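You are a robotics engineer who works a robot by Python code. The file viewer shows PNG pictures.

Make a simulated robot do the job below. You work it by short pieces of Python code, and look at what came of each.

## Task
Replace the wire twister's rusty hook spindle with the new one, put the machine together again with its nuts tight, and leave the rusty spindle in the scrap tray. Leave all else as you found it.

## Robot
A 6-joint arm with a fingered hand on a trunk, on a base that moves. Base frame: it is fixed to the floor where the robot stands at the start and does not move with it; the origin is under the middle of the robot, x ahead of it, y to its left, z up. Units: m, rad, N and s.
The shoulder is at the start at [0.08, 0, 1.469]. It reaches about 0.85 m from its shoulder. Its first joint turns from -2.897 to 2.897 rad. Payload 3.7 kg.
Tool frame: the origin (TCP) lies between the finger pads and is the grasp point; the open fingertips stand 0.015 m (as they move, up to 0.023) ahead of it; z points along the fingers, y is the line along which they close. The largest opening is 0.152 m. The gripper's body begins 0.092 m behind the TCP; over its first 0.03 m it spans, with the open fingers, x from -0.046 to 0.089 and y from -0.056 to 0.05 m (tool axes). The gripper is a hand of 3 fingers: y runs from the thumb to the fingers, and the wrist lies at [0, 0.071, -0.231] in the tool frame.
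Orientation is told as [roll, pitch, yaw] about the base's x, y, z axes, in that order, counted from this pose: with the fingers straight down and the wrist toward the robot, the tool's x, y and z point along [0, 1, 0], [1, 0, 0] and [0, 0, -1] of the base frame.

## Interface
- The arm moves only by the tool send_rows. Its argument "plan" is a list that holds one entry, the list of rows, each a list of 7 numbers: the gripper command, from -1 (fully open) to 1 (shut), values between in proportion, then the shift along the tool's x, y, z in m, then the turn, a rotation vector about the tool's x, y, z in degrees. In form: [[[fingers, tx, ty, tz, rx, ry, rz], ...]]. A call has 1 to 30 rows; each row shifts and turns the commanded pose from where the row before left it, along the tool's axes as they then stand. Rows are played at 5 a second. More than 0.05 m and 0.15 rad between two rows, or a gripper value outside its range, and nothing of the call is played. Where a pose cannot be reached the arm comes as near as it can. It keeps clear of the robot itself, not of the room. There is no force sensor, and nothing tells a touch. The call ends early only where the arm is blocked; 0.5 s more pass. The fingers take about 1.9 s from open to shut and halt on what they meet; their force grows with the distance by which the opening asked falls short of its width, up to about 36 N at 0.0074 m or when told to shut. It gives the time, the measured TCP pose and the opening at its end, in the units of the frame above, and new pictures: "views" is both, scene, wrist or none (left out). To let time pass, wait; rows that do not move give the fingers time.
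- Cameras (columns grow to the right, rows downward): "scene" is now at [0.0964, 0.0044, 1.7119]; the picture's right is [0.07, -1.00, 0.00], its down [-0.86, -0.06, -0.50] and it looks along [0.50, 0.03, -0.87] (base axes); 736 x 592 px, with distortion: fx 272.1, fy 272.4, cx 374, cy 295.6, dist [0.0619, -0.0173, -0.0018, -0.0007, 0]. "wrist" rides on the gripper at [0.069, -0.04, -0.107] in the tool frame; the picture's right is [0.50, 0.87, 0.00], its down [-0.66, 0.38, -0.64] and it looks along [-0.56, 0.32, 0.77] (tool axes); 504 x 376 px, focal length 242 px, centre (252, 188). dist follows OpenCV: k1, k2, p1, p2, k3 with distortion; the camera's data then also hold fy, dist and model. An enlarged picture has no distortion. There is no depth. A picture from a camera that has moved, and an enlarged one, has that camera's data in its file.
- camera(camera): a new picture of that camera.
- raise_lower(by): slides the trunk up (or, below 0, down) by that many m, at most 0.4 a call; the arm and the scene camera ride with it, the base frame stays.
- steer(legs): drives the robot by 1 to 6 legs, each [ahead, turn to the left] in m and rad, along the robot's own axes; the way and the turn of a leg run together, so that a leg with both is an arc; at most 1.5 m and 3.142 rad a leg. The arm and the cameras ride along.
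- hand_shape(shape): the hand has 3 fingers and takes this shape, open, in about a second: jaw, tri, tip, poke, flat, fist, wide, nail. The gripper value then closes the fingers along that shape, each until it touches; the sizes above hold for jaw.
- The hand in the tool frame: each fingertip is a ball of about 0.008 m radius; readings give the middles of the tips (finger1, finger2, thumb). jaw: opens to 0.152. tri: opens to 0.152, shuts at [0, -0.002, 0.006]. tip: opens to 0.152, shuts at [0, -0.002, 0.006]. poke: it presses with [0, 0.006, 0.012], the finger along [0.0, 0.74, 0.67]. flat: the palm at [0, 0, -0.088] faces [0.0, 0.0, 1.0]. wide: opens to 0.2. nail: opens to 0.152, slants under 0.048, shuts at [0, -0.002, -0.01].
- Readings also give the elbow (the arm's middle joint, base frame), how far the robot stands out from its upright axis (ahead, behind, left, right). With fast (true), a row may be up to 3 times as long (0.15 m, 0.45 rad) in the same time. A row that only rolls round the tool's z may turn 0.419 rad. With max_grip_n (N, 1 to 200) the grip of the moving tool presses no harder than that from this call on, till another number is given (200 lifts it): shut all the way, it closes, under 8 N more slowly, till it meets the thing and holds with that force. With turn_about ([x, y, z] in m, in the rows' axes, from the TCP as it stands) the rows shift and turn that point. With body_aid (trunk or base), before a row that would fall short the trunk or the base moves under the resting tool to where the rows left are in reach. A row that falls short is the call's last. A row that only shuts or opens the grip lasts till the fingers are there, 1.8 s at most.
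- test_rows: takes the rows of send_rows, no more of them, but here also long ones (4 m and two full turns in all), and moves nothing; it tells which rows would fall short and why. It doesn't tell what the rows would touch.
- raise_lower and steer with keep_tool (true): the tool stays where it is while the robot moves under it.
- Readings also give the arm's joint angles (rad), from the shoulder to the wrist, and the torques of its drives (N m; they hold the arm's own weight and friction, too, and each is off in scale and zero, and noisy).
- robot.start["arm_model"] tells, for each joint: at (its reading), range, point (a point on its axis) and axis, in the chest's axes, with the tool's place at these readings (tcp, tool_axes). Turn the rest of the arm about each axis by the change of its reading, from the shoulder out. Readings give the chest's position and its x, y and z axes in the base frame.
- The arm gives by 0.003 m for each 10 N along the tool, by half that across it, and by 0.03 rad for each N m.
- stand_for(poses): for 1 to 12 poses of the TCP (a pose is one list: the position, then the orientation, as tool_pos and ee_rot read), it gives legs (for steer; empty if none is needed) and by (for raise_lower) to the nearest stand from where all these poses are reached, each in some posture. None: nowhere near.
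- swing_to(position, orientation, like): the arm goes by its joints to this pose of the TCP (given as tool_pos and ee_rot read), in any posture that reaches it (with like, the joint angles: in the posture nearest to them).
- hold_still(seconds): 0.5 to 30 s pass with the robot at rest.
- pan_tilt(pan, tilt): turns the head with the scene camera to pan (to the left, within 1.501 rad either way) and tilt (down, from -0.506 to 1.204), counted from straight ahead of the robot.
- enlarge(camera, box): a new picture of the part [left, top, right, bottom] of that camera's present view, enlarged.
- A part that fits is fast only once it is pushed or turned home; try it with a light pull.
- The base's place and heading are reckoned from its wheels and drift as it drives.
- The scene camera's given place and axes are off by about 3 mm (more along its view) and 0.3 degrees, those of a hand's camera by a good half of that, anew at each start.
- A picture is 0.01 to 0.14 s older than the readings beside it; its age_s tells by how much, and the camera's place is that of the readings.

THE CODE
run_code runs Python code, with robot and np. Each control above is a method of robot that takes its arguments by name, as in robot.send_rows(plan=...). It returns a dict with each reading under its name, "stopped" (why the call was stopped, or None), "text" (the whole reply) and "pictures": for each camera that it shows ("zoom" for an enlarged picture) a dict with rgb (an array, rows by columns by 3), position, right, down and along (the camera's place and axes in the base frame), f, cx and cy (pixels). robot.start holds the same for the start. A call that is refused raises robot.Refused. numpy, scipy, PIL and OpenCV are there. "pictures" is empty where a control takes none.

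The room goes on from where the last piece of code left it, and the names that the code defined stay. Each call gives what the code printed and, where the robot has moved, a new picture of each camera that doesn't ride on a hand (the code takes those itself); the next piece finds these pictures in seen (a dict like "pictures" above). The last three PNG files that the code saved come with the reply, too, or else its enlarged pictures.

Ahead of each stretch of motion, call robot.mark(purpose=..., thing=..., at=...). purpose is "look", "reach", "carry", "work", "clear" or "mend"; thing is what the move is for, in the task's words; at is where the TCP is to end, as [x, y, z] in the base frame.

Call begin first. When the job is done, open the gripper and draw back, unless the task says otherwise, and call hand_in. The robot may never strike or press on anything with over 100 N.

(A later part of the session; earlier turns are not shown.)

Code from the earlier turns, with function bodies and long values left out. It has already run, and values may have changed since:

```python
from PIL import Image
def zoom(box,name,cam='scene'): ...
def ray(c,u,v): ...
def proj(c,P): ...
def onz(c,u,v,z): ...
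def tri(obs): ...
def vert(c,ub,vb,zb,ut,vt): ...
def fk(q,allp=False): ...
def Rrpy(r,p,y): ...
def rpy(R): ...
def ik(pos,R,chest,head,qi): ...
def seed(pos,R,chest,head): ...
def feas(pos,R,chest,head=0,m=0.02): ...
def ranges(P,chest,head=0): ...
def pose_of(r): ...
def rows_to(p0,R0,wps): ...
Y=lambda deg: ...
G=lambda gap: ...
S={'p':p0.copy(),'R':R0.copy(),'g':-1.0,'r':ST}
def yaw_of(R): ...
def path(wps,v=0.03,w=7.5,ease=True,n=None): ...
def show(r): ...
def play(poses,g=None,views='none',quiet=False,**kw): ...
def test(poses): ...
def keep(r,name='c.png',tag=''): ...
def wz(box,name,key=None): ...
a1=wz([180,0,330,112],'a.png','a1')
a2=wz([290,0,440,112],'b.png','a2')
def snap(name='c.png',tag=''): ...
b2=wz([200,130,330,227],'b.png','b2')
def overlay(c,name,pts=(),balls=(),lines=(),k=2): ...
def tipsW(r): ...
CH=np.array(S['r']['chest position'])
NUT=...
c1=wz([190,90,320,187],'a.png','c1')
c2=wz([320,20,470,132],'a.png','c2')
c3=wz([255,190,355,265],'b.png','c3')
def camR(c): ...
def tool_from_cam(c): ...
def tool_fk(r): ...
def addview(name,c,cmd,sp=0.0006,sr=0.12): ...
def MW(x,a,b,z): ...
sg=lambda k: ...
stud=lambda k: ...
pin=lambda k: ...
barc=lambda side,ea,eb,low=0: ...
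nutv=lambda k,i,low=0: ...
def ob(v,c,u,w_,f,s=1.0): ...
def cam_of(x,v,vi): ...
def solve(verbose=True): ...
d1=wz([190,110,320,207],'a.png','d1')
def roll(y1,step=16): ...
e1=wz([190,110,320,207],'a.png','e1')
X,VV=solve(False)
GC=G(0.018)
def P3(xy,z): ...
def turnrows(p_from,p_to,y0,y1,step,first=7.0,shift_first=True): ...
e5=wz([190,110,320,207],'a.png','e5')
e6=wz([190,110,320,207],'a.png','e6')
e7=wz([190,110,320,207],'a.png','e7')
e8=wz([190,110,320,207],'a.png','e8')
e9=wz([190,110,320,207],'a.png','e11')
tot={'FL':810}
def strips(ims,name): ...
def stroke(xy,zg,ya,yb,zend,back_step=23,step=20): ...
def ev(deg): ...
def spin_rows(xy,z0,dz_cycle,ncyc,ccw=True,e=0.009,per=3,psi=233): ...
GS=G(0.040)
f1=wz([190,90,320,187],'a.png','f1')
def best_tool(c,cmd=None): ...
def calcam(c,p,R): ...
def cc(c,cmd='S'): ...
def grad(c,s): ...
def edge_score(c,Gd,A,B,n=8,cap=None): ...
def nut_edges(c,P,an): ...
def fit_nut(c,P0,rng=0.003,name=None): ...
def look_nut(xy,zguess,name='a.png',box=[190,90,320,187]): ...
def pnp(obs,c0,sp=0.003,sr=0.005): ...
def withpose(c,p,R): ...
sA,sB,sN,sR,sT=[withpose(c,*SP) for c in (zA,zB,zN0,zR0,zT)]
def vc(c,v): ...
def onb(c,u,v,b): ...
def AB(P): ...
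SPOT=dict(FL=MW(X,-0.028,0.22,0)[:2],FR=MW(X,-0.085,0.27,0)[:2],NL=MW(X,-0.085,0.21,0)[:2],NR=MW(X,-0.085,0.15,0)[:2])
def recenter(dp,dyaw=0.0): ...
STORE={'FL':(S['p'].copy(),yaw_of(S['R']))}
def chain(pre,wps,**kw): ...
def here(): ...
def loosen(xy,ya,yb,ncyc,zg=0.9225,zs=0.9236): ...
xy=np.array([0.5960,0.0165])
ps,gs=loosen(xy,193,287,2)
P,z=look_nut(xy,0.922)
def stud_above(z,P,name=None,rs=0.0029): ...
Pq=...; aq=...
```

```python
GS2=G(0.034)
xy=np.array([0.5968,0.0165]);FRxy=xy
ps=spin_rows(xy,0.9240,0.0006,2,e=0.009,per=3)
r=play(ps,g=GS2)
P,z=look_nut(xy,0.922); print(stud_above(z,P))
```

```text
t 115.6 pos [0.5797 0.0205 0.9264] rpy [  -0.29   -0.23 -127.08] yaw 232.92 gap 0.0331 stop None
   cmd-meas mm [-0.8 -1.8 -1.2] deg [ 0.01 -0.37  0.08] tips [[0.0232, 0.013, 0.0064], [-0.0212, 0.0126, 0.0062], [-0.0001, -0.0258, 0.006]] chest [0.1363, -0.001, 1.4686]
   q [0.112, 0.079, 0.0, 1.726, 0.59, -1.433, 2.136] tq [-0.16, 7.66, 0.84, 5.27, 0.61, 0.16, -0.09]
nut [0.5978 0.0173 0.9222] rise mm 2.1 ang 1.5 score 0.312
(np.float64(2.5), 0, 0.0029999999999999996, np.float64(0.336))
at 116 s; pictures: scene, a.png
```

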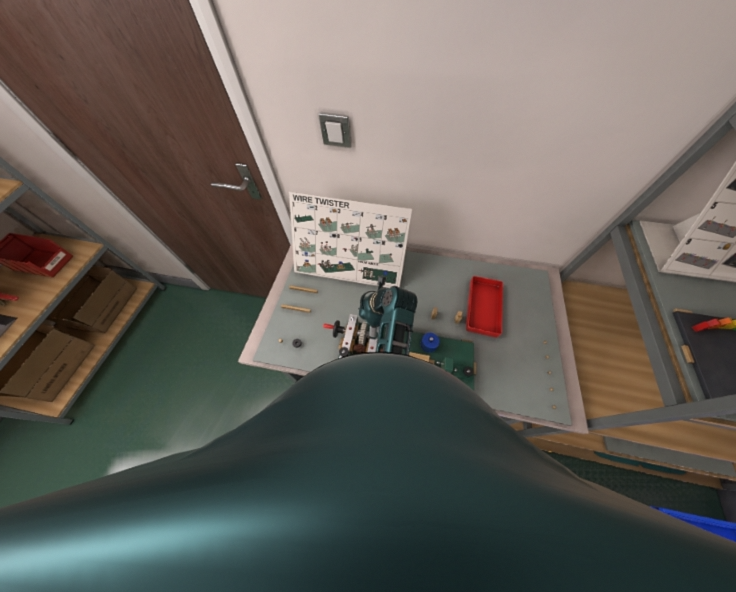

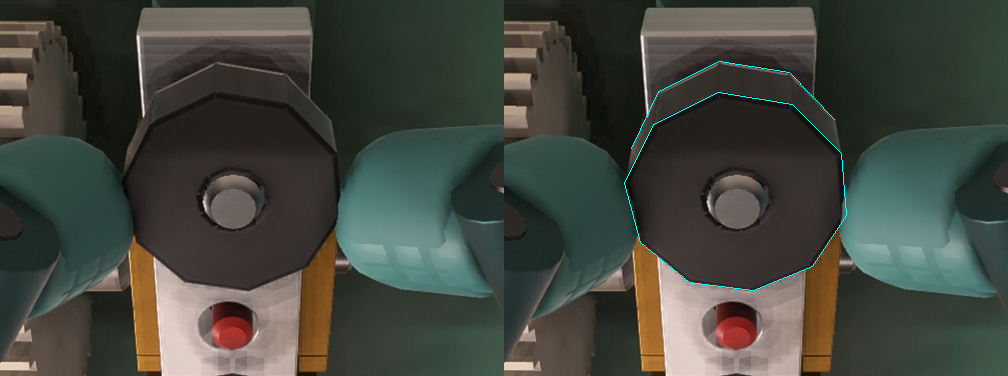

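```python
GR=G(0.021); GO=G(0.0375)
def strokes_rows(xy,zs,ya,yb,gc=None,pull_last=0.0,start_open=True,step=23.5):
    """zs: grip height of each stroke. open, roll to ya, close, turn to yb"""
    gc=GR if gc is None else gc
    p=S['p'].copy();y=yaw_of(S['R']);ps=[];gs=[]
    for i,zg in enumerate(zs):
        if start_open or i>0: ps+=[(p,Y(y))];gs+=[GO]
        c=P3(xy,zg)
        b=turnrows(p,c+[0,0,1e-5],y,ya,step,first=5,shift_first=False); b[-1]=(c,Y(ya)); ps+=b;gs+=[GO]*len(b)
        ps+=[b[-1]];gs+=[gc]
        e=P3(xy,zg+(pull_last if i==len(zs)-1 else 0))
        f=turnrows(c,e,ya,yb,21,first=8,shift_first=True); ps+=f;gs+=[gc]*len(f)
        p,y=e,yb
    return ps,gs
def nutstate(xy,zguess,box=[190,110,320,207]):
    z=robot.enlarge(camera='wrist',box=box)['pictures']['zoom']; z['tool']=pose_of(S['r'])
    P,an,sc=fit_nut(cc(z,None),[xy[0],xy[1],zguess],rng=0.00225); h=stud_above(z,P)
    r=S['r']; print('t',r['time'],'nut',P,'ang',round(an,1),'stud above',h[0],h[1],'| cmd-meas',((S['p']-r['tool_pos'])*1000).round(1),'gap',r['finger_gap'],'tq',r['joint torques'])
    return P,an,h[0],z
ZG=lambda t:0.9224+0.00122*t/360
tot['FR']=188
robot.mark(purpose='work',thing='far right nut',at=list(P3(xy,0.926)))
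# from the vertex back to the middle while the hand rolls to the stroke's start
c=P3(xy,ZG(tot['FR']))
ps=[(P3(xy+0.004*ev(173),ZG(tot['FR'])),Y(229))];gs=[GO]
sv=dict(S);S['p'],S['R']=ps[-1]
p2,g2=strokes_rows(xy,[ZG(188),ZG(286)],191.5,290,start_open=False);S.update(sv)
p2[:2]=[(c,Y(221.5)),(c,Y(199))]
ps+=p2;gs+=g2
print(len(ps),[round(yaw_of(R)) for p,R in ps],test(ps))
r=play(ps,g=gs);tot['FR']+=197
P,an,h,z=nutstate(xy,0.9215);Image.fromarray(z['rgb']).save('a.png')
```

```text
22 [229, 222, 199, 192, 192, 211, 231, 251, 270, 290, 290, 267, 243, 220, 197, 192, 192, 211, 231, 251, 270, 290] every row is in reach
fingertips at the last pose, as now bent (base frame): [[0.623, 0.012, 0.918], [0.582, -0.002, 0.918], [0.589, 0.04, 0.918]]
t 123.3 pos [0.5945 0.0173 0.9235] rpy [  0.06   0.23 -70.02] yaw 289.98 gap 0.0284 stop None
   cmd-meas mm [ 2.3 -0.8 -0.1] deg [-0.23 -0.02  0.02] tips [[0.0174, 0.0103, 0.0044], [-0.0155, 0.0095, 0.0041], [-0.0001, -0.0186, 0.0041]] chest [0.1357, -0.0012, 1.4686]
   q [0.122, 0.332, 0.0, 1.36, 0.672, -1.963, 1.278] tq [-0.39, 12.42, 0.84, 6.03, 1.12, 0.39, -0.42]
t 123.3 nut [0.5958 0.0177 0.9214] ang 14.2 stud above 1.6 0 | cmd-meas [ 2.3 -0.8 -0.1] gap 0.0284 tq [-0.39, 12.42, 0.84, 6.03, 1.12, 0.39, -0.42]
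at 124 s; pictures: scene, a.png
```

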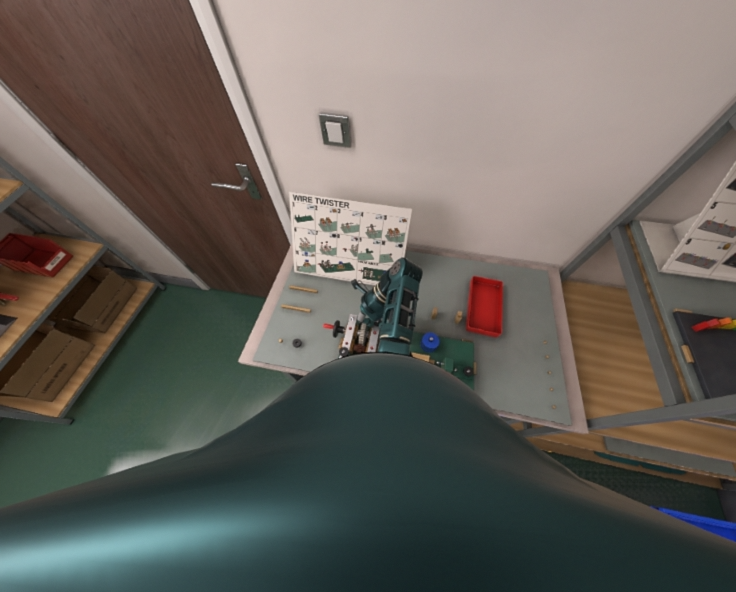

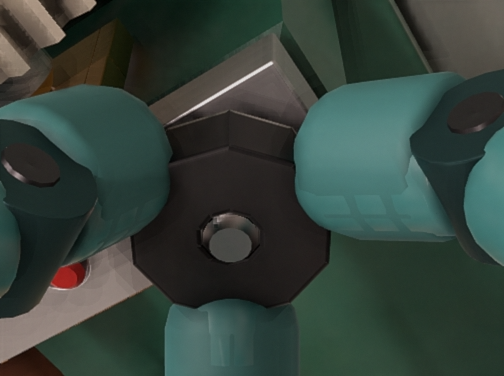

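```python
xy=np.array([0.5964,0.0168]);FRxy=xy
def unscrew(k,xy,ya,yb,n,pull=0.003):
    ims=[]
    while n>0:
        m=min(2,n); d=yb-ya
        ps,gs=strokes_rows(xy,[ZG(tot[k]+i*d) for i in range(m)],ya,yb,pull_last=pull if n==m else 0)
        r=play(ps,g=gs,quiet=True); tot[k]+=m*d; n-=m
        print(k,tot[k],end=' ')
        P,an,h,z=nutstate(xy,0.9201+0.00122*tot[k]/360); ims.append(z['rgb'][60:340,110:360])
        if r['stopped']: break
    strips(ims[-5:],'a.png'); return P,z
P,z=unscrew('FR',xy,191.5,290,11)
```

```text
FR 582.0 t 132.1 nut [0.5972 0.0166 0.9212] ang 31.6 stud above 0.9 0 | cmd-meas [ 0.9 -0.7  0.7] gap 0.0284 tq [-0.05, 12.61, 0.84, 6.49, 0.4, 0.75, -0.48]
FR 779.0 t 140.6 nut [0.5971 0.017  0.9228] ang 11.9 stud above 0.2 0 | cmd-meas [-0.8 -1.4  0.2] gap 0.0272 tq [0.23, 11.27, 0.84, 5.33, 0.15, -0.22, -0.09]
FR 976.0 t 149.1 nut [0.5966 0.0168 0.9244] ang 25.4 stud above -0.4 0 | cmd-meas [ 1.3  0.1 -0.9] gap 0.0268 tq [-1.32, 12.05, 0.85, 5.61, 1.5, 0.08, -0.41]
FR 1173.0 t 157.9 nut [0.5974 0.018  0.9245] ang 5.3 stud above -1.1 0 | cmd-meas [ 0.8 -2.3  0.6] gap 0.027 tq [-0.25, 12.99, 0.75, 6.87, 0.47, 0.05, -0.24]
FR 1370.0 t 166.9 nut [0.5968 0.0181 0.9258] ang 20.4 stud above -1.7 0 | cmd-meas [ 0.  -3.5 -1.5] gap 0.025 tq [-0.13, 11.07, 0.78, 5.02, 0.04, 0.12, -0.17]
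FR 1468.5 t 172.4 nut [0.5972 0.017  0.9274] ang 10.2 stud above 2.1 -0.3 | cmd-meas [ 0.  -1.1  1.6] gap 0.0272 tq [0.29, 9.89, 0.8, 5.04, 0.33, -0.06, -0.14]
at 172 s; pictures: scene, a.png
```

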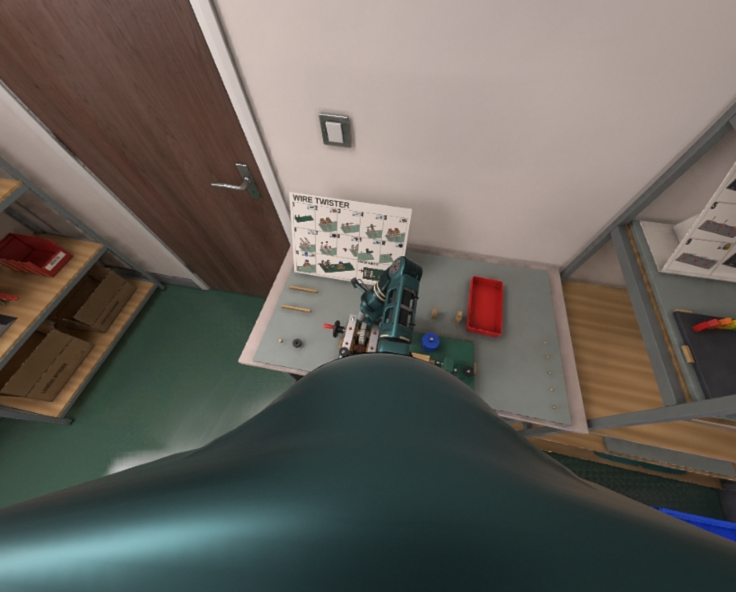

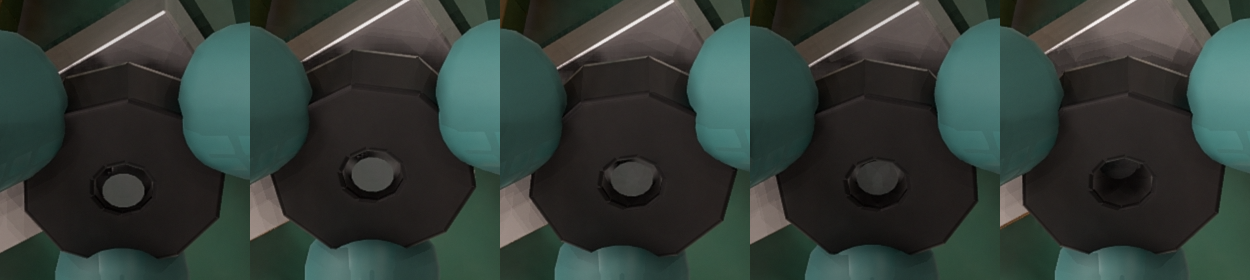

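```python
def stow(k,xy,ylift,ystore,zset=0.8293):
    y=yaw_of(S['R']); s=SPOT[k]; z=S['p'][2]
    pre=[(P3(xy,z+0.006),Y(y-2.5)),(P3(xy,0.946),Y(y-7.5))]
    d=(s-xy)/np.linalg.norm(s-xy)
    ps=chain(pre,[(P3(xy+0.018*d,0.957),Y(ylift)),(P3(xy+(s-xy)*0.55,0.955),Y(ylift+(ystore-ylift)*0.5)),(P3(s-0.01*d,0.895),Y(ystore)),(P3(s,0.845),Y(ystore))],v=0.038)
    ps+=[(P3(s,0.835),Y(ystore)),(P3(s,zset),Y(ystore))]
    t=test(ps); assert t.startswith('every'),t
    robot.mark(purpose='carry',thing=NAME[k],at=list(P3(s,zset)))
    r=play(ps)
    STORE[k]=(S['p'].copy(),ystore)
    robot.mark(purpose='clear',thing=NAME[k],at=list(S['p']+[0,0,0.015]))
    r=play([here(),(S['p']+[0,0,0.015],S['R'])],g=GS,quiet=True)
NAME=dict(FL='far left nut',FR='far right nut',NL='near left nut',NR='near right nut')
stow('FR',xy,277,285)
P,z=look_nut(SPOT['FR'],0.828,box=[190,90,320,187],name='b.png'); print(SPOT['FR'])
xy=NUT['NL']-[0.0005,0]
ps=chain([],[([0.494,0.325,0.90],Y(272)),([0.492,0.22,0.955],Y(240)),([0.4912,0.135,0.958],Y(216)),(P3(xy,0.940),Y(211.5))],v=0.038)
ps+=[(P3(xy,0.930),Y(211.5)),(P3(xy,0.9224),Y(211.5))]
t=test(ps);print(len(ps),t); assert t.startswith('every')
robot.mark(purpose='reach',thing=NAME['NL'],at=list(P3(xy,0.9224)))
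r=play(ps,g=GS)
P,z=look_nut(xy,0.920,box=[190,110,320,207]); print(stud_above(z,P))
```

```text
t 176.1 pos [0.4956 0.341  0.8295] rpy [ -0.11  -0.06 -75.17] yaw 284.83 gap 0.0275 stop None
   cmd-meas mm [-1.2  1.4 -0.2] deg [ 0.08 -0.1   0.17] tips [[0.0167, 0.0103, 0.0054], [-0.0161, 0.009, 0.0046], [0.0, -0.0187, 0.005]] chest [0.1358, -0.0002, 1.4677]
   q [-0.742, 0.391, 0.0, 0.901, 0.714, -1.049, 1.763] tq [-0.25, 9.97, 0.82, 5.0, 0.52, 0.0, -0.1]
nut [0.4955 0.3411 0.8275] rise mm -92.6 ang 6.1 score 0.245
[0.4944 0.3424]
14 every row is in reach
fingertips at the last pose, as now bent (base frame): [[0.492, 0.083, 0.917], [0.467, 0.124, 0.917], [0.516, 0.126, 0.916]]
t 181.2 pos [0.4918 0.1104 0.9221] rpy [  -0.06   -0.34 -148.57] yaw 211.43 gap 0.0378 stop None
   cmd-meas mm [-0.7  0.7  0.3] deg [ 0.13 -0.32  0.07] tips [[0.0246, 0.0145, 0.0061], [-0.0241, 0.0139, 0.0055], [-0.0001, -0.0275, 0.0075]] chest [0.1359, -0.0004, 1.4677]
   q [-0.333, -0.199, 0.0, 2.005, 0.15, -1.131, 2.913] tq [-0.23, 2.78, 0.74, 5.97, 0.11, 0.52, -0.1]
nut [0.4922 0.1111 0.9196] rise mm -0.5 ang 28.3 score 0.259
(np.float64(2.9), 0, 0.0029999999999999996, np.float64(0.316))
at 181 s; pictures: scene, b.png, a.png
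```

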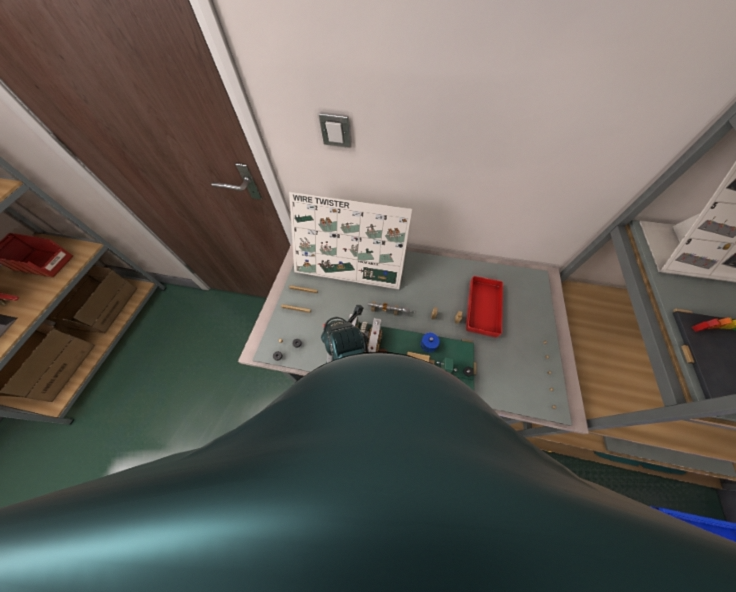

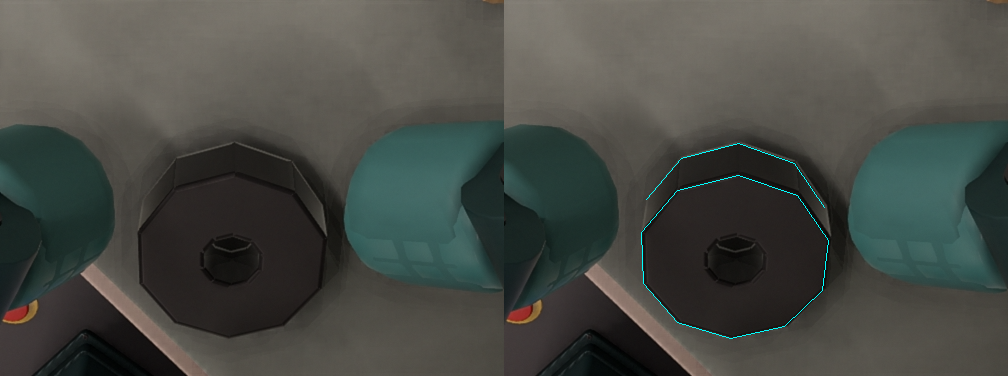

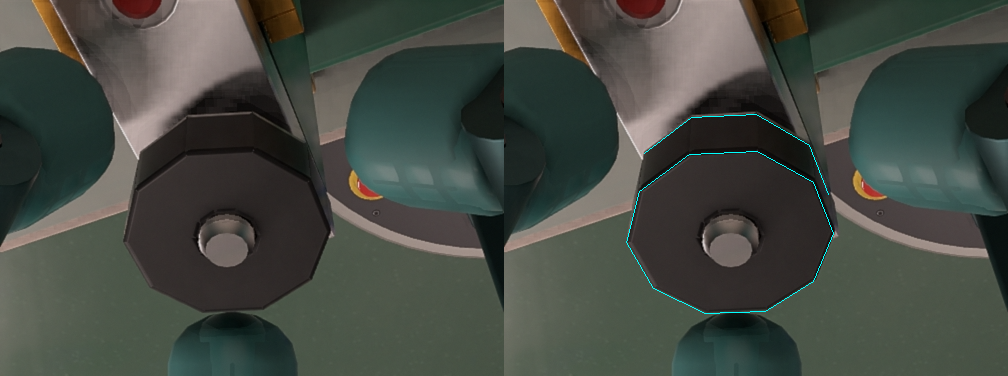

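```python
def lim(xy,z,m=0.012):
    ys=[y for y in np.arange(186,330,0.5) if (q:=feas(P3(xy,z),Y(y),CH,m=m)) is not None and q[6]>0]
    return ys[0],ys[-1]
for k in NUT: print(k,lim(NUT[k],0.9224),lim(NUT[k],0.930))
xy=np.array([0.4914,0.1114]);NLxy=xy
def first_stroke(k,xy,ya,yb):
    c=P3(xy,0.9224); ps=[(c,Y(ya)),(c,Y(ya)),(c,Y(ya+8))]+turnrows(c,c,ya+8,yb,21)
    t=test(ps); assert t.startswith('every'),t
    robot.mark(purpose='work',thing=NAME[k],at=list(P3(xy,0.929)))
    r=play(ps,g=[GS]+[GC]*(len(ps)-1),quiet=True); tot[k]=yb-ya
    return nutstate(xy,0.9204)
P,an,h,z=first_stroke('NL',xy,210.5,301)
Image.fromarray(z['rgb']).save('a.png')
```

```text
FL (np.float64(200.5), np.float64(310.5)) (np.float64(200.5), np.float64(307.5))
FR (np.float64(189.0), np.float64(294.0)) (np.float64(189.0), np.float64(291.0))
NL (np.float64(208.0), np.float64(302.0)) (np.float64(208.5), np.float64(299.5))
NR (np.float64(192.5), np.float64(284.0)) (np.float64(192.5), np.float64(282.0))
t 183.7 nut [0.4918 0.111  0.9202] ang 11.1 stud above 3.0 0 | cmd-meas [ 0.1 -0.5  0.3] gap 0.0252 tq [0.55, 5.46, 0.84, 4.33, -0.14, -1.01, 0.21]
at 184 s; pictures: scene, a.png
```

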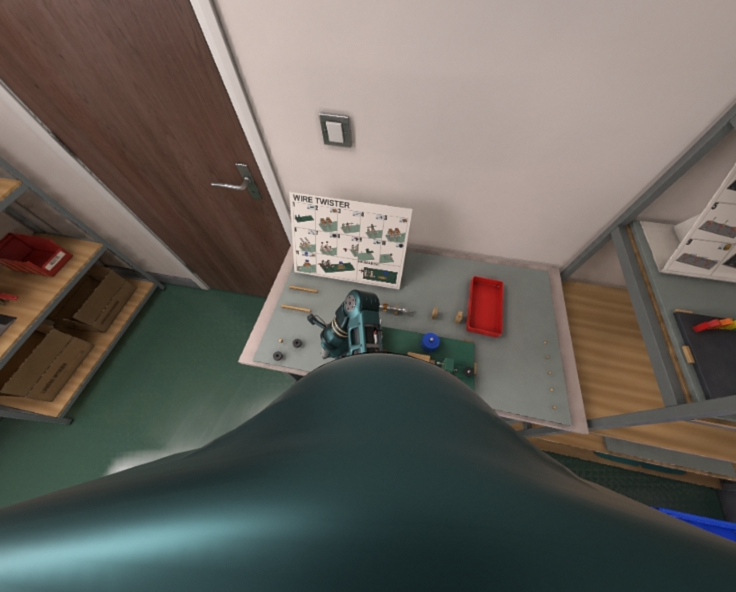

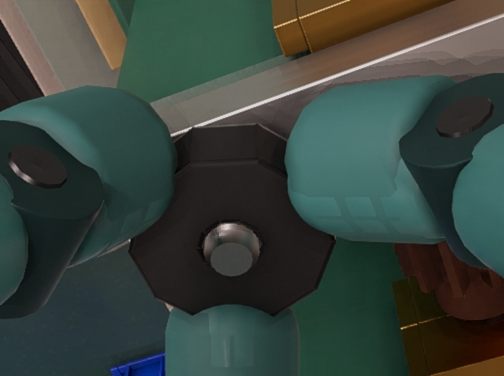

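```python
P,z=unscrew('NL',xy,209.5,299,16)
```

```text
NL 269.5 t 191.9 nut [0.4911 0.1115 0.9213] ang 5.5 stud above 2.3 0 | cmd-meas [ 0.8 -0.8 -0.1] gap 0.0263 tq [-0.03, 7.01, 0.82, 5.24, 0.14, -0.4, -0.02]
NL 448.5 t 200.6 nut [0.4925 0.1116 0.9221] ang 5.2 stud above 1.6 0 | cmd-meas [-1.2 -1.4  0.1] gap 0.0277 tq [0.51, 6.93, 0.83, 5.48, -0.14, -0.53, 0.0]
NL 627.5 t 209.1 nut [0.492  0.1113 0.9225] ang 5.4 stud above 1.1 0 | cmd-meas [-0.4 -1.4 -1.1] gap 0.0265 tq [1.23, 6.45, 0.83, 5.56, -0.24, -0.6, 0.03]
NL 806.5 t 217.6 nut [0.4922 0.1122 0.923 ] ang 4.9 stud above 0.4 0 | cmd-meas [-0.6 -1.4  1.3] gap 0.0265 tq [-0.16, 6.77, 0.79, 5.57, 0.43, -0.92, 0.11]
NL 985.5 t 226.2 nut [0.4924 0.1109 0.923 ] ang 7.1 stud above -0.2 0 | cmd-meas [-0.7 -0.2  1.5] gap 0.0288 tq [0.09, 7.58, 0.8, 6.13, 0.28, -0.41, -0.02]
NL 1164.5 t 234.6 nut [0.4926 0.1109 0.9242] ang 4.9 stud above -0.8 0 | cmd-meas [-0.8 -0.1  1. ] gap 0.0277 tq [0.68, 7.27, 0.72, 5.71, -0.24, -0.31, -0.04]
NL 1343.5 t 243.2 nut [0.4924 0.1114 0.9251] ang 4.5 stud above -1.4 0 | cmd-meas [-1.5 -1.4  0. ] gap 0.0276 tq [0.08, 7.33, 0.74, 5.28, 0.07, -0.44, -0.05]
NL 1522.5 t 251.5 nut [0.4925 0.1101 0.9297] ang 5.1 stud above 1.6 0.3 | cmd-meas [-1.3  0.4 -1.1] gap 0.026 tq [0.42, 6.73, 0.73, 4.73, -0.05, -0.46, 0.04]
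at 252 s; pictures: scene, a.png
```

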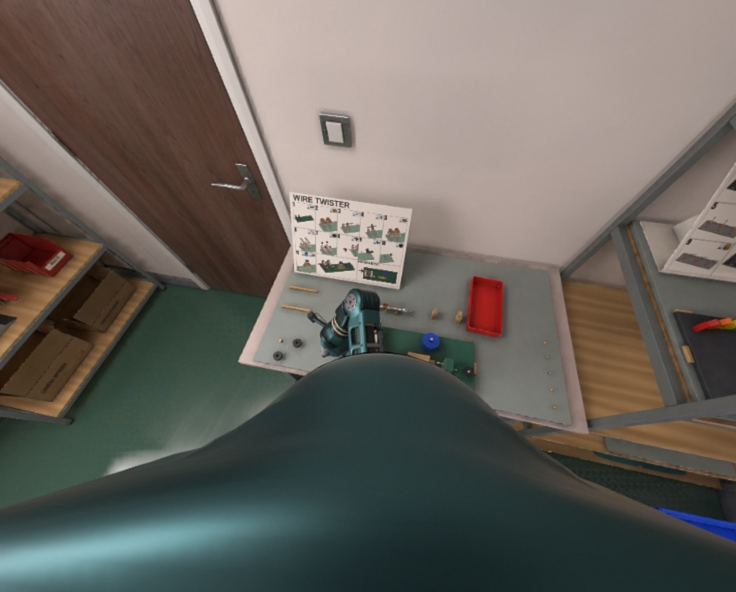

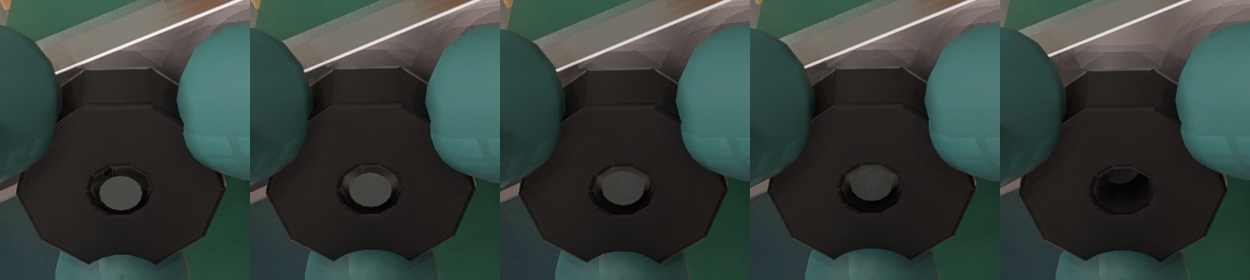

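```python
stow('NL',xy,286,285,zset=0.8297)
P,z=look_nut(SPOT['NL'],0.828,box=[190,90,320,187],name='b.png'); print(SPOT['NL']); LIE={'FR':np.array([0.4955,0.3411]),'NL':P[:2]}
xy=NUT['NR'].copy()
ps=chain([],[([0.4865,0.268,0.90],Y(270)),([0.484,0.17,0.957],Y(234)),([0.4818,0.055,0.958],Y(201)),(P3(xy,0.940),Y(194))],v=0.038)
ps+=[(P3(xy,0.930),Y(194)),(P3(xy,0.9224),Y(194))]
t=test(ps);print(len(ps),t); assert t.startswith('every')
robot.mark(purpose='reach',thing=NAME['NR'],at=list(P3(xy,0.9224)))
r=play(ps,g=GS)
P,z=look_nut(xy,0.920,box=[190,110,320,207]); print(stud_above(z,P))
```

```text
t 254.4 pos [0.488  0.2818 0.8296] rpy [ -0.06  -0.11 -75.06] yaw 284.94 gap 0.0252 stop None
   cmd-meas mm [-1.3  1.1  0.1] deg [ 0.13 -0.03  0.06] tips [[0.0156, 0.0091, 0.0047], [-0.0172, 0.0109, 0.005], [-0.0004, -0.0189, 0.0047]] chest [0.1358, -0.0007, 1.4692]
   q [-0.634, 0.225, 0.0, 1.157, 0.702, -1.189, 1.737] tq [-0.27, 8.26, 0.81, 4.93, 0.46, 0.07, -0.17]
nut [0.4891 0.2806 0.8295] rise mm -90.6 ang 27.6 score 0.264
[0.4867 0.2829]
16 every row is in reach
fingertips at the last pose, as now bent (base frame): [[0.474, 0.005, 0.917], [0.463, 0.051, 0.918], [0.509, 0.038, 0.917]]
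t 259.7 pos [0.4815 0.0323 0.9228] rpy [   0.     -0.06 -166.33] yaw 193.67 gap 0.0416 stop None
   cmd-meas mm [-0.1 -0.9 -0.4] deg [ 0.01 -0.06  0.33] tips [[0.0238, 0.0138, 0.0061], [-0.0252, 0.0146, 0.0047], [0.0003, -0.0285, 0.0051]] chest [0.136, -0.0005, 1.4692]
   q [-0.079, -0.293, 0.0, 2.077, 0.119, -1.098, 2.964] tq [-0.78, 1.97, 0.88, 5.59, -0.01, 0.54, -0.04]
nut [0.4813 0.0312 0.9205] rise mm 0.4 ang 28.6 score 0.295
(np.float64(3.0), 0, 0.0029999999999999996, np.float64(0.381))
at 260 s; pictures: scene, b.png, a.png
```

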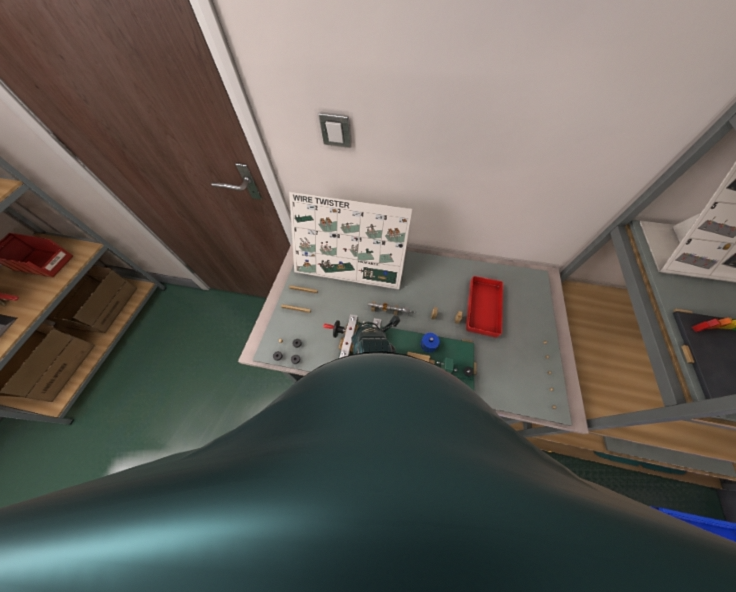

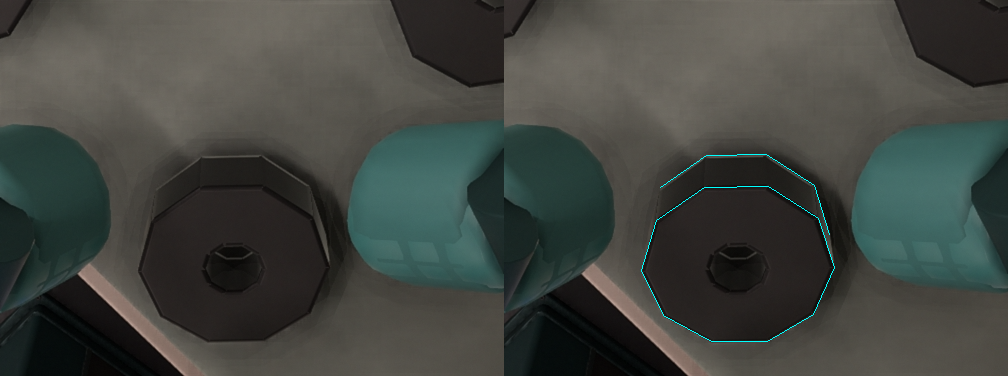

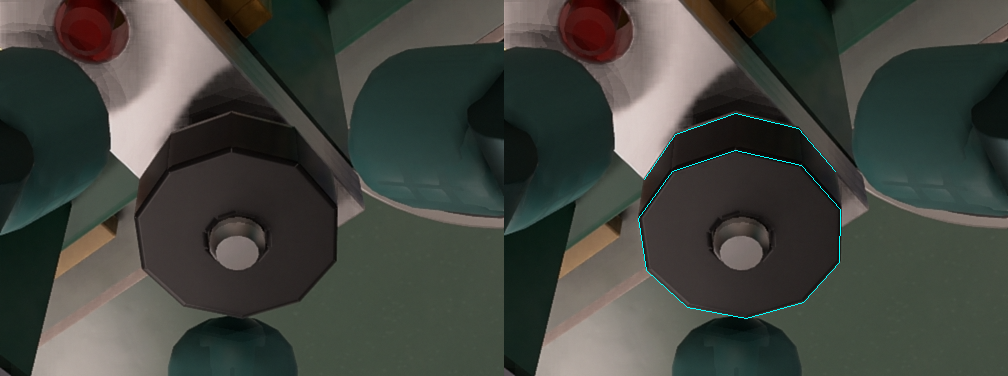

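```python
w6=snap('b.png','at NR'); cmd6=here()
k1=wz([130,0,330,150],'c.png','k1')
xy=np.array([0.4813,0.0310]);NRxy=xy
P,an,h,z=first_stroke('NR',xy,194,283)
P,z=unscrew('NR',xy,193.5,281.5,16)
```

```text
pic 7 at NR
k1 {'f': 606.5, 'cx': 307.1, 'cy': 471.3}
t 262.2 nut [0.4818 0.0321 0.9206] ang 9.1 stud above 2.9 0 | cmd-meas [-0.7 -1.1  0.3] gap 0.0285 tq [0.66, 6.03, 0.79, 5.71, 0.39, -0.14, -0.11]
NR 265.0 t 270.6 nut [0.4819 0.0319 0.9207] ang 34.6 stud above 2.3 0 | cmd-meas [-1.3 -2.5  1. ] gap 0.0273 tq [0.75, 6.76, 0.85, 5.8, -0.12, -0.29, -0.11]
NR 441.0 t 279.1 nut [0.4819 0.0316 0.9219] ang 29.4 stud above 1.7 0 | cmd-meas [-0.6 -1.4 -0.2] gap 0.0273 tq [0.68, 5.6, 0.8, 5.21, -0.31, -0.46, -0.02]
NR 617.0 t 287.5 nut [0.4814 0.0316 0.9222] ang 23.1 stud above 1.1 0 | cmd-meas [-0.5 -0.9 -0.1] gap 0.0266 tq [0.61, 5.06, 0.82, 5.38, -0.33, -0.57, 0.08]
NR 793.0 t 296.0 nut [0.4813 0.0314 0.9229] ang 23.4 stud above 0.5 0 | cmd-meas [-0.6 -1.5  0.6] gap 0.0286 tq [1.31, 6.01, 0.74, 5.99, -0.04, -0.17, -0.11]
NR 969.0 t 304.2 nut [0.4821 0.0322 0.9235] ang 22.9 stud above -0.2 0 | cmd-meas [-2.  -1.8  1. ] gap 0.0277 tq [0.77, 6.14, 0.77, 5.66, -0.26, -0.62, 0.07]
NR 1145.0 t 312.9 nut [0.4828 0.0321 0.9247] ang 22.0 stud above -0.8 0 | cmd-meas [-2.1 -2.1  0.5] gap 0.0277 tq [0.99, 6.24, 0.77, 5.37, -0.35, -0.4, -0.04]
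NR 1321.0 t 321.7 nut [0.4816 0.0323 0.925 ] ang 18.5 stud above -1.3 0 | cmd-meas [ 0.6 -2.5 -0.4] gap 0.0275 tq [0.55, 5.75, 0.76, 5.88, -0.42, -0.36, -0.04]
NR 1497.0 t 330.3 nut [0.4815 0.0316 0.9289] ang 11.9 stud above -2.1 -0.3 | cmd-meas [ 1.7 -1.5  0.2] gap 0.0275 tq [0.8, 5.21, 0.79, 5.29, -0.7, -0.23, -0.04]
at 330 s; pictures: scene, b.png, c.png, a.png
```

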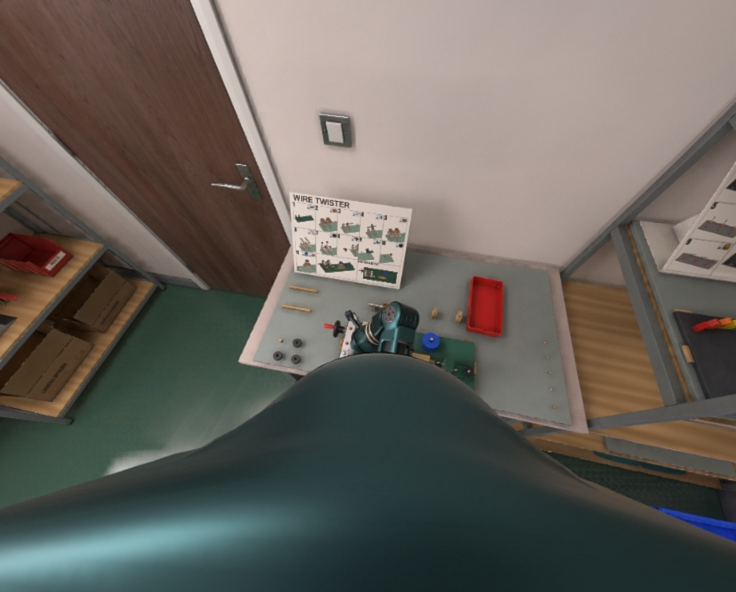

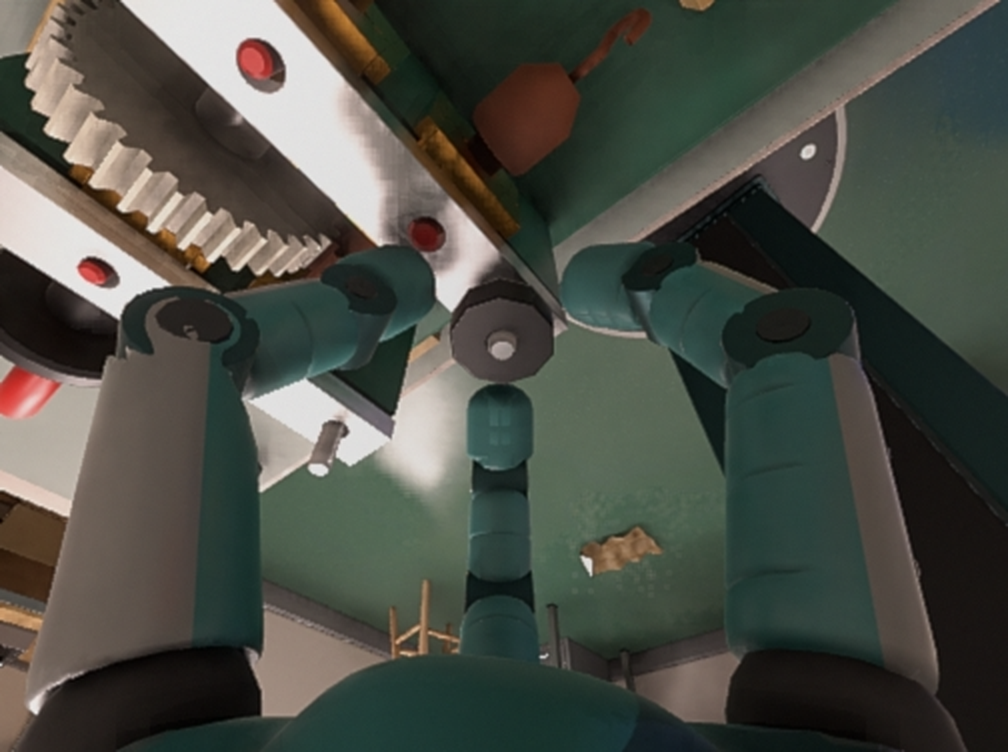

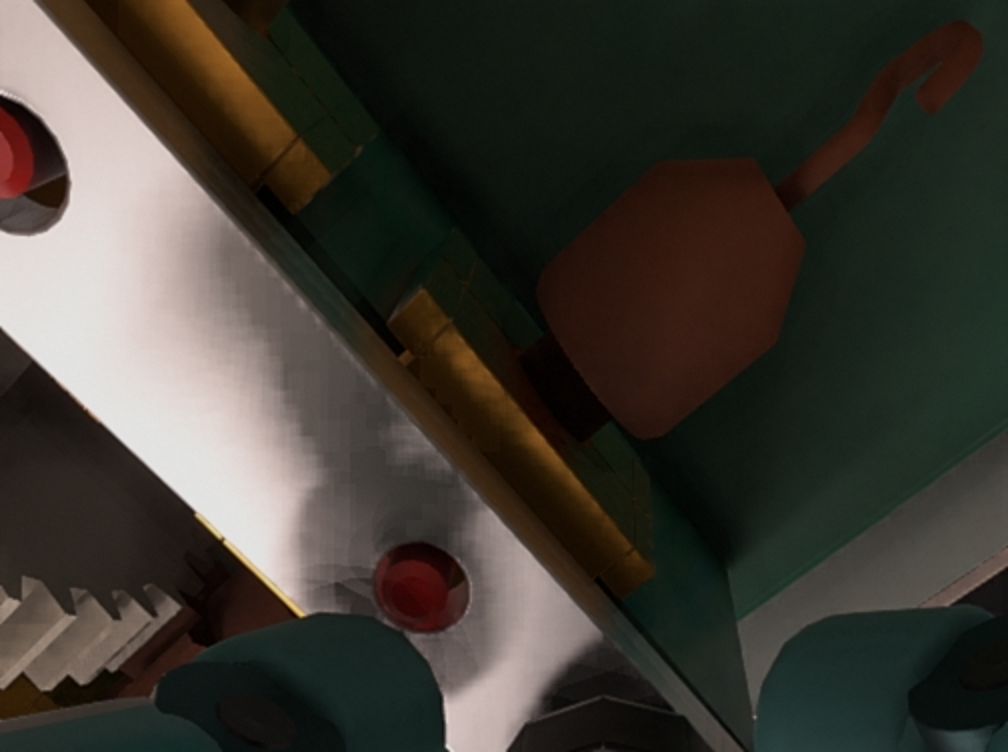

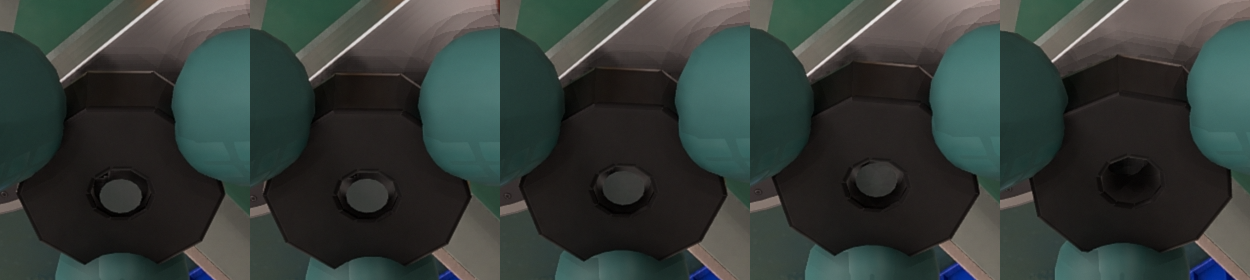

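```python
stow('NR',xy,271,280,zset=0.8292)
P,z=look_nut(SPOT['NR'],0.828,box=[190,90,320,187],name='b.png'); print(SPOT['NR']); LIE['NR']=P[:2]
Pf,e=tri([(vc(a1,'V1'),465/2,366/2),(vc(b2,'V2'),476/2,479/2),(vc(c3,'V3'),668/2,255/2)]); print('flange NL near right',AB(Pf),e)
zf=Pf[2]
print('NL cap',[AB(onz(vc(b2,'V2'),u/2,v/2,zf)) for u,v in [(222,470),(476,479),(217,252),(493,258)]])
print('FL cap',[AB(onz(vc(b2,'V2'),u/2,v/2,zf)) for u,v in [(215,168),(501,178)]])
print('NR cap',[AB(onz(vc(a2,'V1'),u/2,v/2,zf)) for u,v in [(122,383),(438,396),(183,4)]])
for (ub,vb,ut,vt) in [(443,431,440,412),(515,230,511,210)]: print(vert(sR,ub,vb,0.812,ut,vt))
RAIL=[[onz(sR,u,v,0.824) for u,v in q] for q in ([(440,412),(445,395),(128,344),(123,361)],[(511,210),(515,194),(211,147),(206,164)])]
for q in RAIL: print([AB(p_) for p_ in q])
```

```text
t 333.2 pos [0.4803 0.2232 0.8301] rpy [  0.     0.   -80.33] yaw 279.67 gap 0.0285 stop None
   cmd-meas mm [-1.2  0.2 -0.9] deg [0.   0.   0.33] tips [[0.0182, 0.0113, 0.0049], [-0.0167, 0.0087, 0.0043], [-0.0003, -0.0164, 0.0028]] chest [0.1355, -0.0003, 1.4699]
   q [-0.51, 0.075, 0.0, 1.36, 0.693, -1.248, 1.747] tq [-0.25, 6.66, 0.79, 4.99, 0.63, 0.06, -0.12]
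nut [0.4818 0.2217 0.8281] rise mm -92.0 ang 12.9 score 0.246
[0.4791 0.2234]
flange NL near right [-0.0441  0.0222  0.8943] [0.0, 0.0004, 0.0004]
NL cap [array([-0.0441,  0.0584,  0.8943]), array([-0.0445,  0.022 ,  0.8943]), array([-0.0067,  0.0582,  0.8943]), array([-0.0063,  0.0223,  0.8943])]
FL cap [array([0.006 , 0.0582, 0.8943]), array([0.0059, 0.0221, 0.8943])]
NR cap [array([-0.0441, -0.0223,  0.8943]), array([-0.0441, -0.0582,  0.8943]), array([-0.0104, -0.022 ,  0.8943])]
(array([0.6662, 0.2653, 0.812 ]), array([0.6667, 0.2644, 0.8229]))
(array([0.7499, 0.2544, 0.812 ]), array([0.75  , 0.254 , 0.8233]))
[array([0.0952, 0.2141, 0.824 ]), array([0.102 , 0.2144, 0.824 ]), array([0.1013, 0.3242, 0.824 ]), array([0.0945, 0.3235, 0.824 ])]
[array([0.1793, 0.2146, 0.824 ]), array([0.1861, 0.2152, 0.824 ]), array([0.1855, 0.3243, 0.824 ]), array([0.1781, 0.3235, 0.824 ])]
at 335 s; pictures: scene, b.png
```

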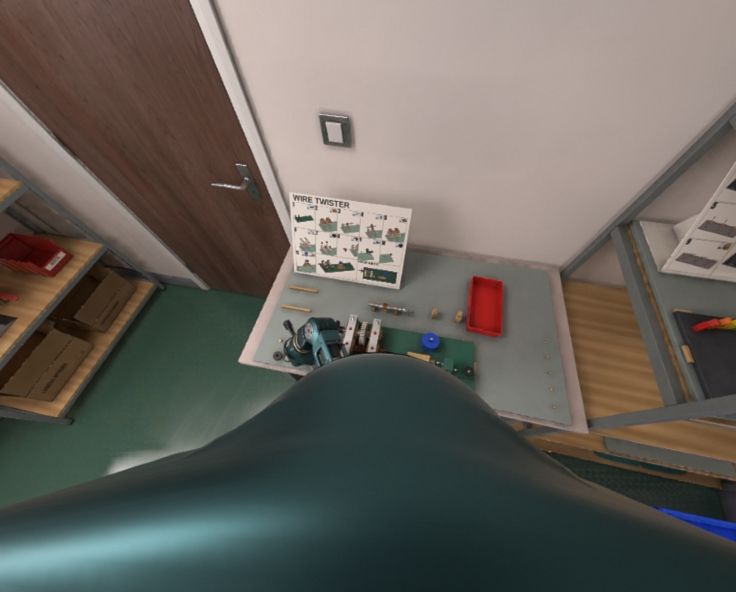

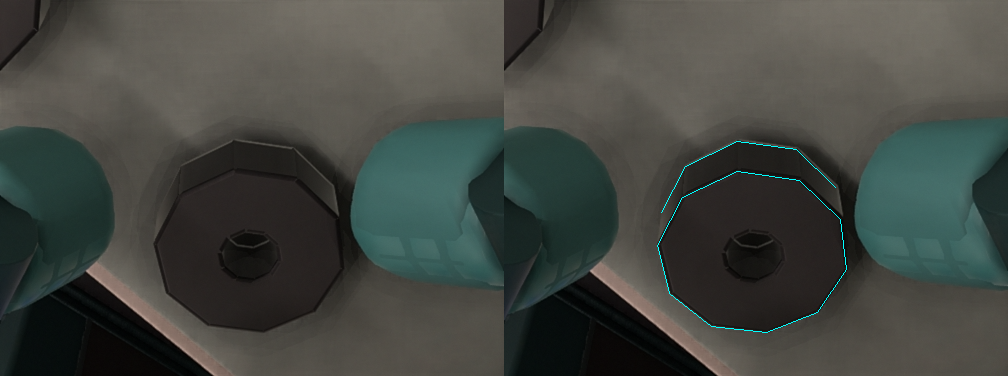

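```python
BL=MW(X,-0.014,0.0402+0.0078,0)[:2]
print(BL,lim(BL,0.908,0.008),lim(BL,0.95,0.008))
yb=206.0
ps=chain([],[([0.482,0.215,0.895],Y(268)),([0.505,0.17,0.953],Y(235)),([0.531,0.122,0.952],Y(211)),(P3(BL,0.926),Y(yb))],v=0.038)
t=test(ps+[(P3(BL,0.9077),Y(yb)),(P3(BL,0.95),Y(yb))]);print(len(ps),t); assert t.startswith('every')
robot.mark(purpose='reach',thing='left clamp bar',at=list(P3(BL,0.9077)))
r=play(ps,g=G(0.048))
w7=snap('c.png','above bar L'); cmd7=here()
def barlines(a0=0,b0=0.0402,th=0,z=None):
    z=X['zb'] if z is None else z
    c,s=np.cos(th),np.sin(th)
    L=[np.array([MW(X,a0+c*a-s*b,b0+s*a+c*b,z) for a,b in [(0.075,0.012),(0.075,-0.012),(-0.075,-0.012),(-0.075,0.012),(0.075,0.012)]])]
    return L
overlay(cc(w7),'a.png',pts=[stud(k)(X) for k in NUT]+[pin(k)(X) for k in NUT],lines=barlines()+barlines(b0=-0.0402),balls=[(t_-[0,0,0.926-0.9077],0.008) for t_ in tipsW(r)])
```

```text
[0.5365 0.1132] (np.float64(205.5), np.float64(309.5)) (np.float64(206.5), np.float64(296.0))
12 every row is in reach
fingertips at the last pose, as now bent (base frame): [[0.536, 0.085, 0.944], [0.515, 0.129, 0.944], [0.563, 0.125, 0.944]]
t 337.9 pos [0.5378 0.1124 0.9253] rpy [   0.11   -0.23 -154.18] yaw 205.82 gap 0.0477 stop None
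   cmd-meas mm [-1.3  0.8  0.7] deg [ 0.2  -0.16  0.18] tips [[0.028, 0.0164, 0.0056], [-0.0274, 0.0156, 0.0065], [0.0, -0.0321, 0.006]] chest [0.1353, -0.0003, 1.4699]
   q [-0.307, -0.077, 0.0, 1.895, 0.099, -1.131, 2.988] tq [-0.85, 5.47, 0.81, 5.61, -0.03, 0.36, -0.05]
pic 8 above bar L
at 338 s; pictures: scene, c.png, a.png
```

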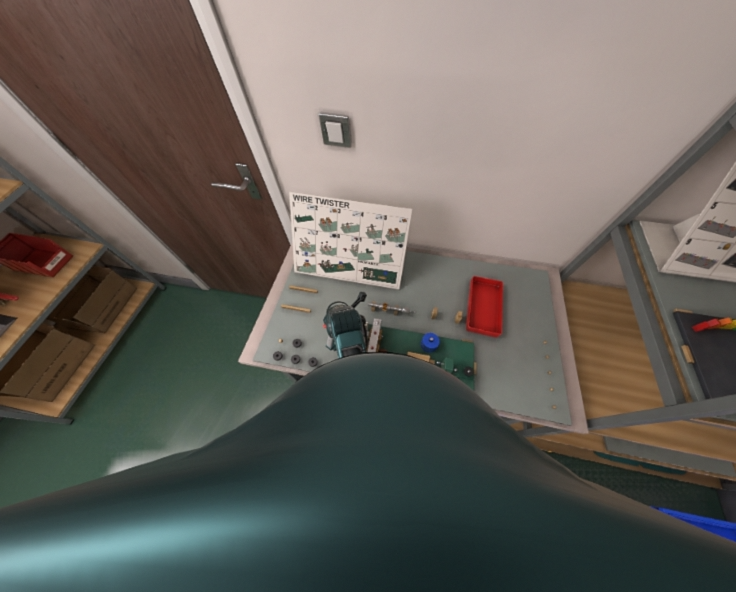

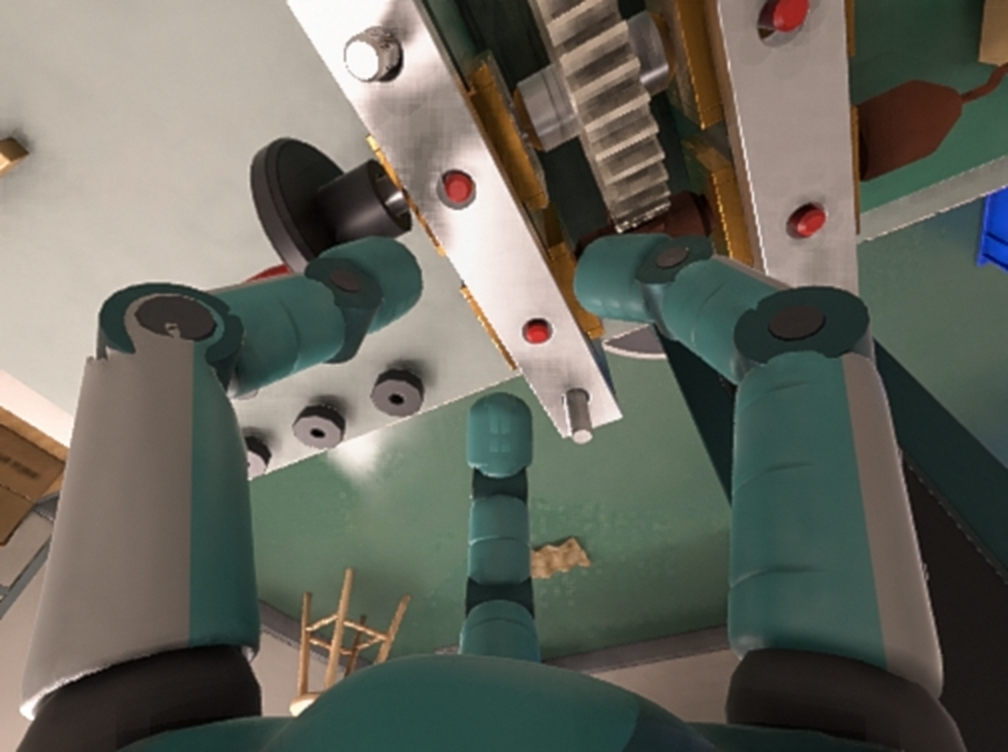

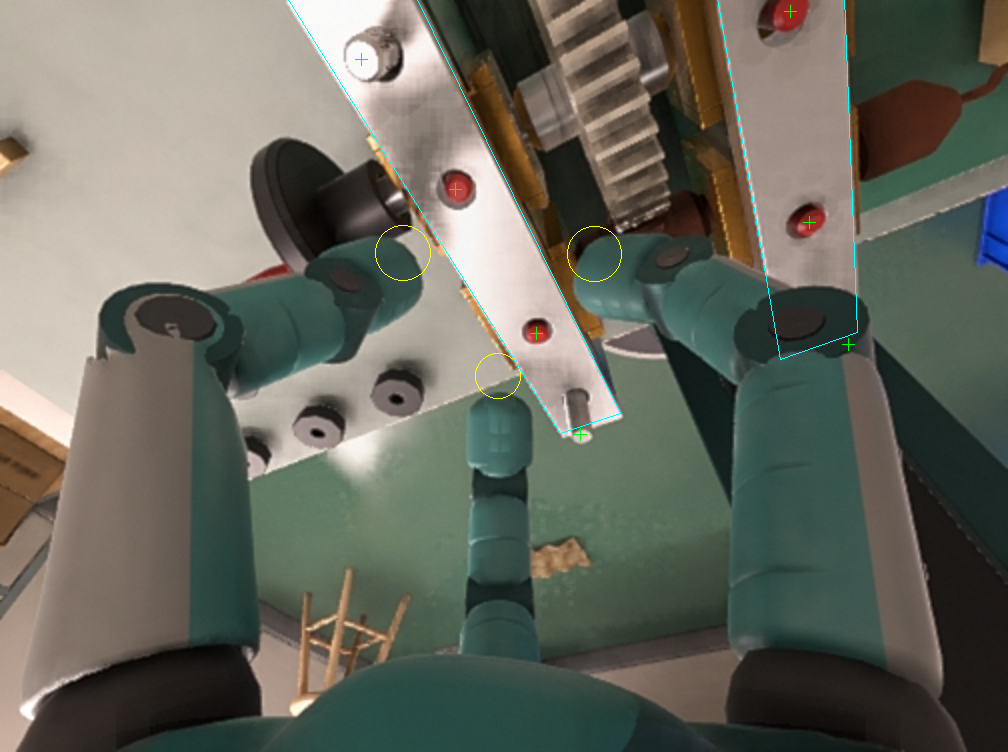

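```python
BL=BL+[-0.0003,0.0003]
ps=[(P3(BL,0.915),Y(yb)),(P3(BL,0.908),Y(yb)),(P3(BL,0.908),Y(yb))]
r=play(ps,g=[G(0.048),G(0.048),G(0.029)])
w8=snap('c.png','grip bar L'); cmd8=here()
m1=wz([170,100,340,227],'a.png','m1')
```

```text
t 339.9 pos [0.537  0.1116 0.9077] rpy [   0.17   -0.23 -154.3 ] yaw 205.7 gap 0.0328 stop None
   cmd-meas mm [-0.8  1.9  0.3] deg [ 0.25 -0.13  0.3 ] tips [[0.0232, 0.0133, 0.0068], [-0.019, 0.0113, 0.0052], [-0.0003, -0.0189, 0.0044]] chest [0.135, -0.0005, 1.4698]
   q [-0.311, -0.082, 0.0, 1.838, 0.098, -1.068, 2.986] tq [-0.87, 4.4, 0.75, 5.31, 0.01, 0.56, -0.06]
pic 9 grip bar L
m1 {'f': 716.3, 'cx': 243.1, 'cy': 260.5}
at 340 s; pictures: scene, c.png, a.png
```

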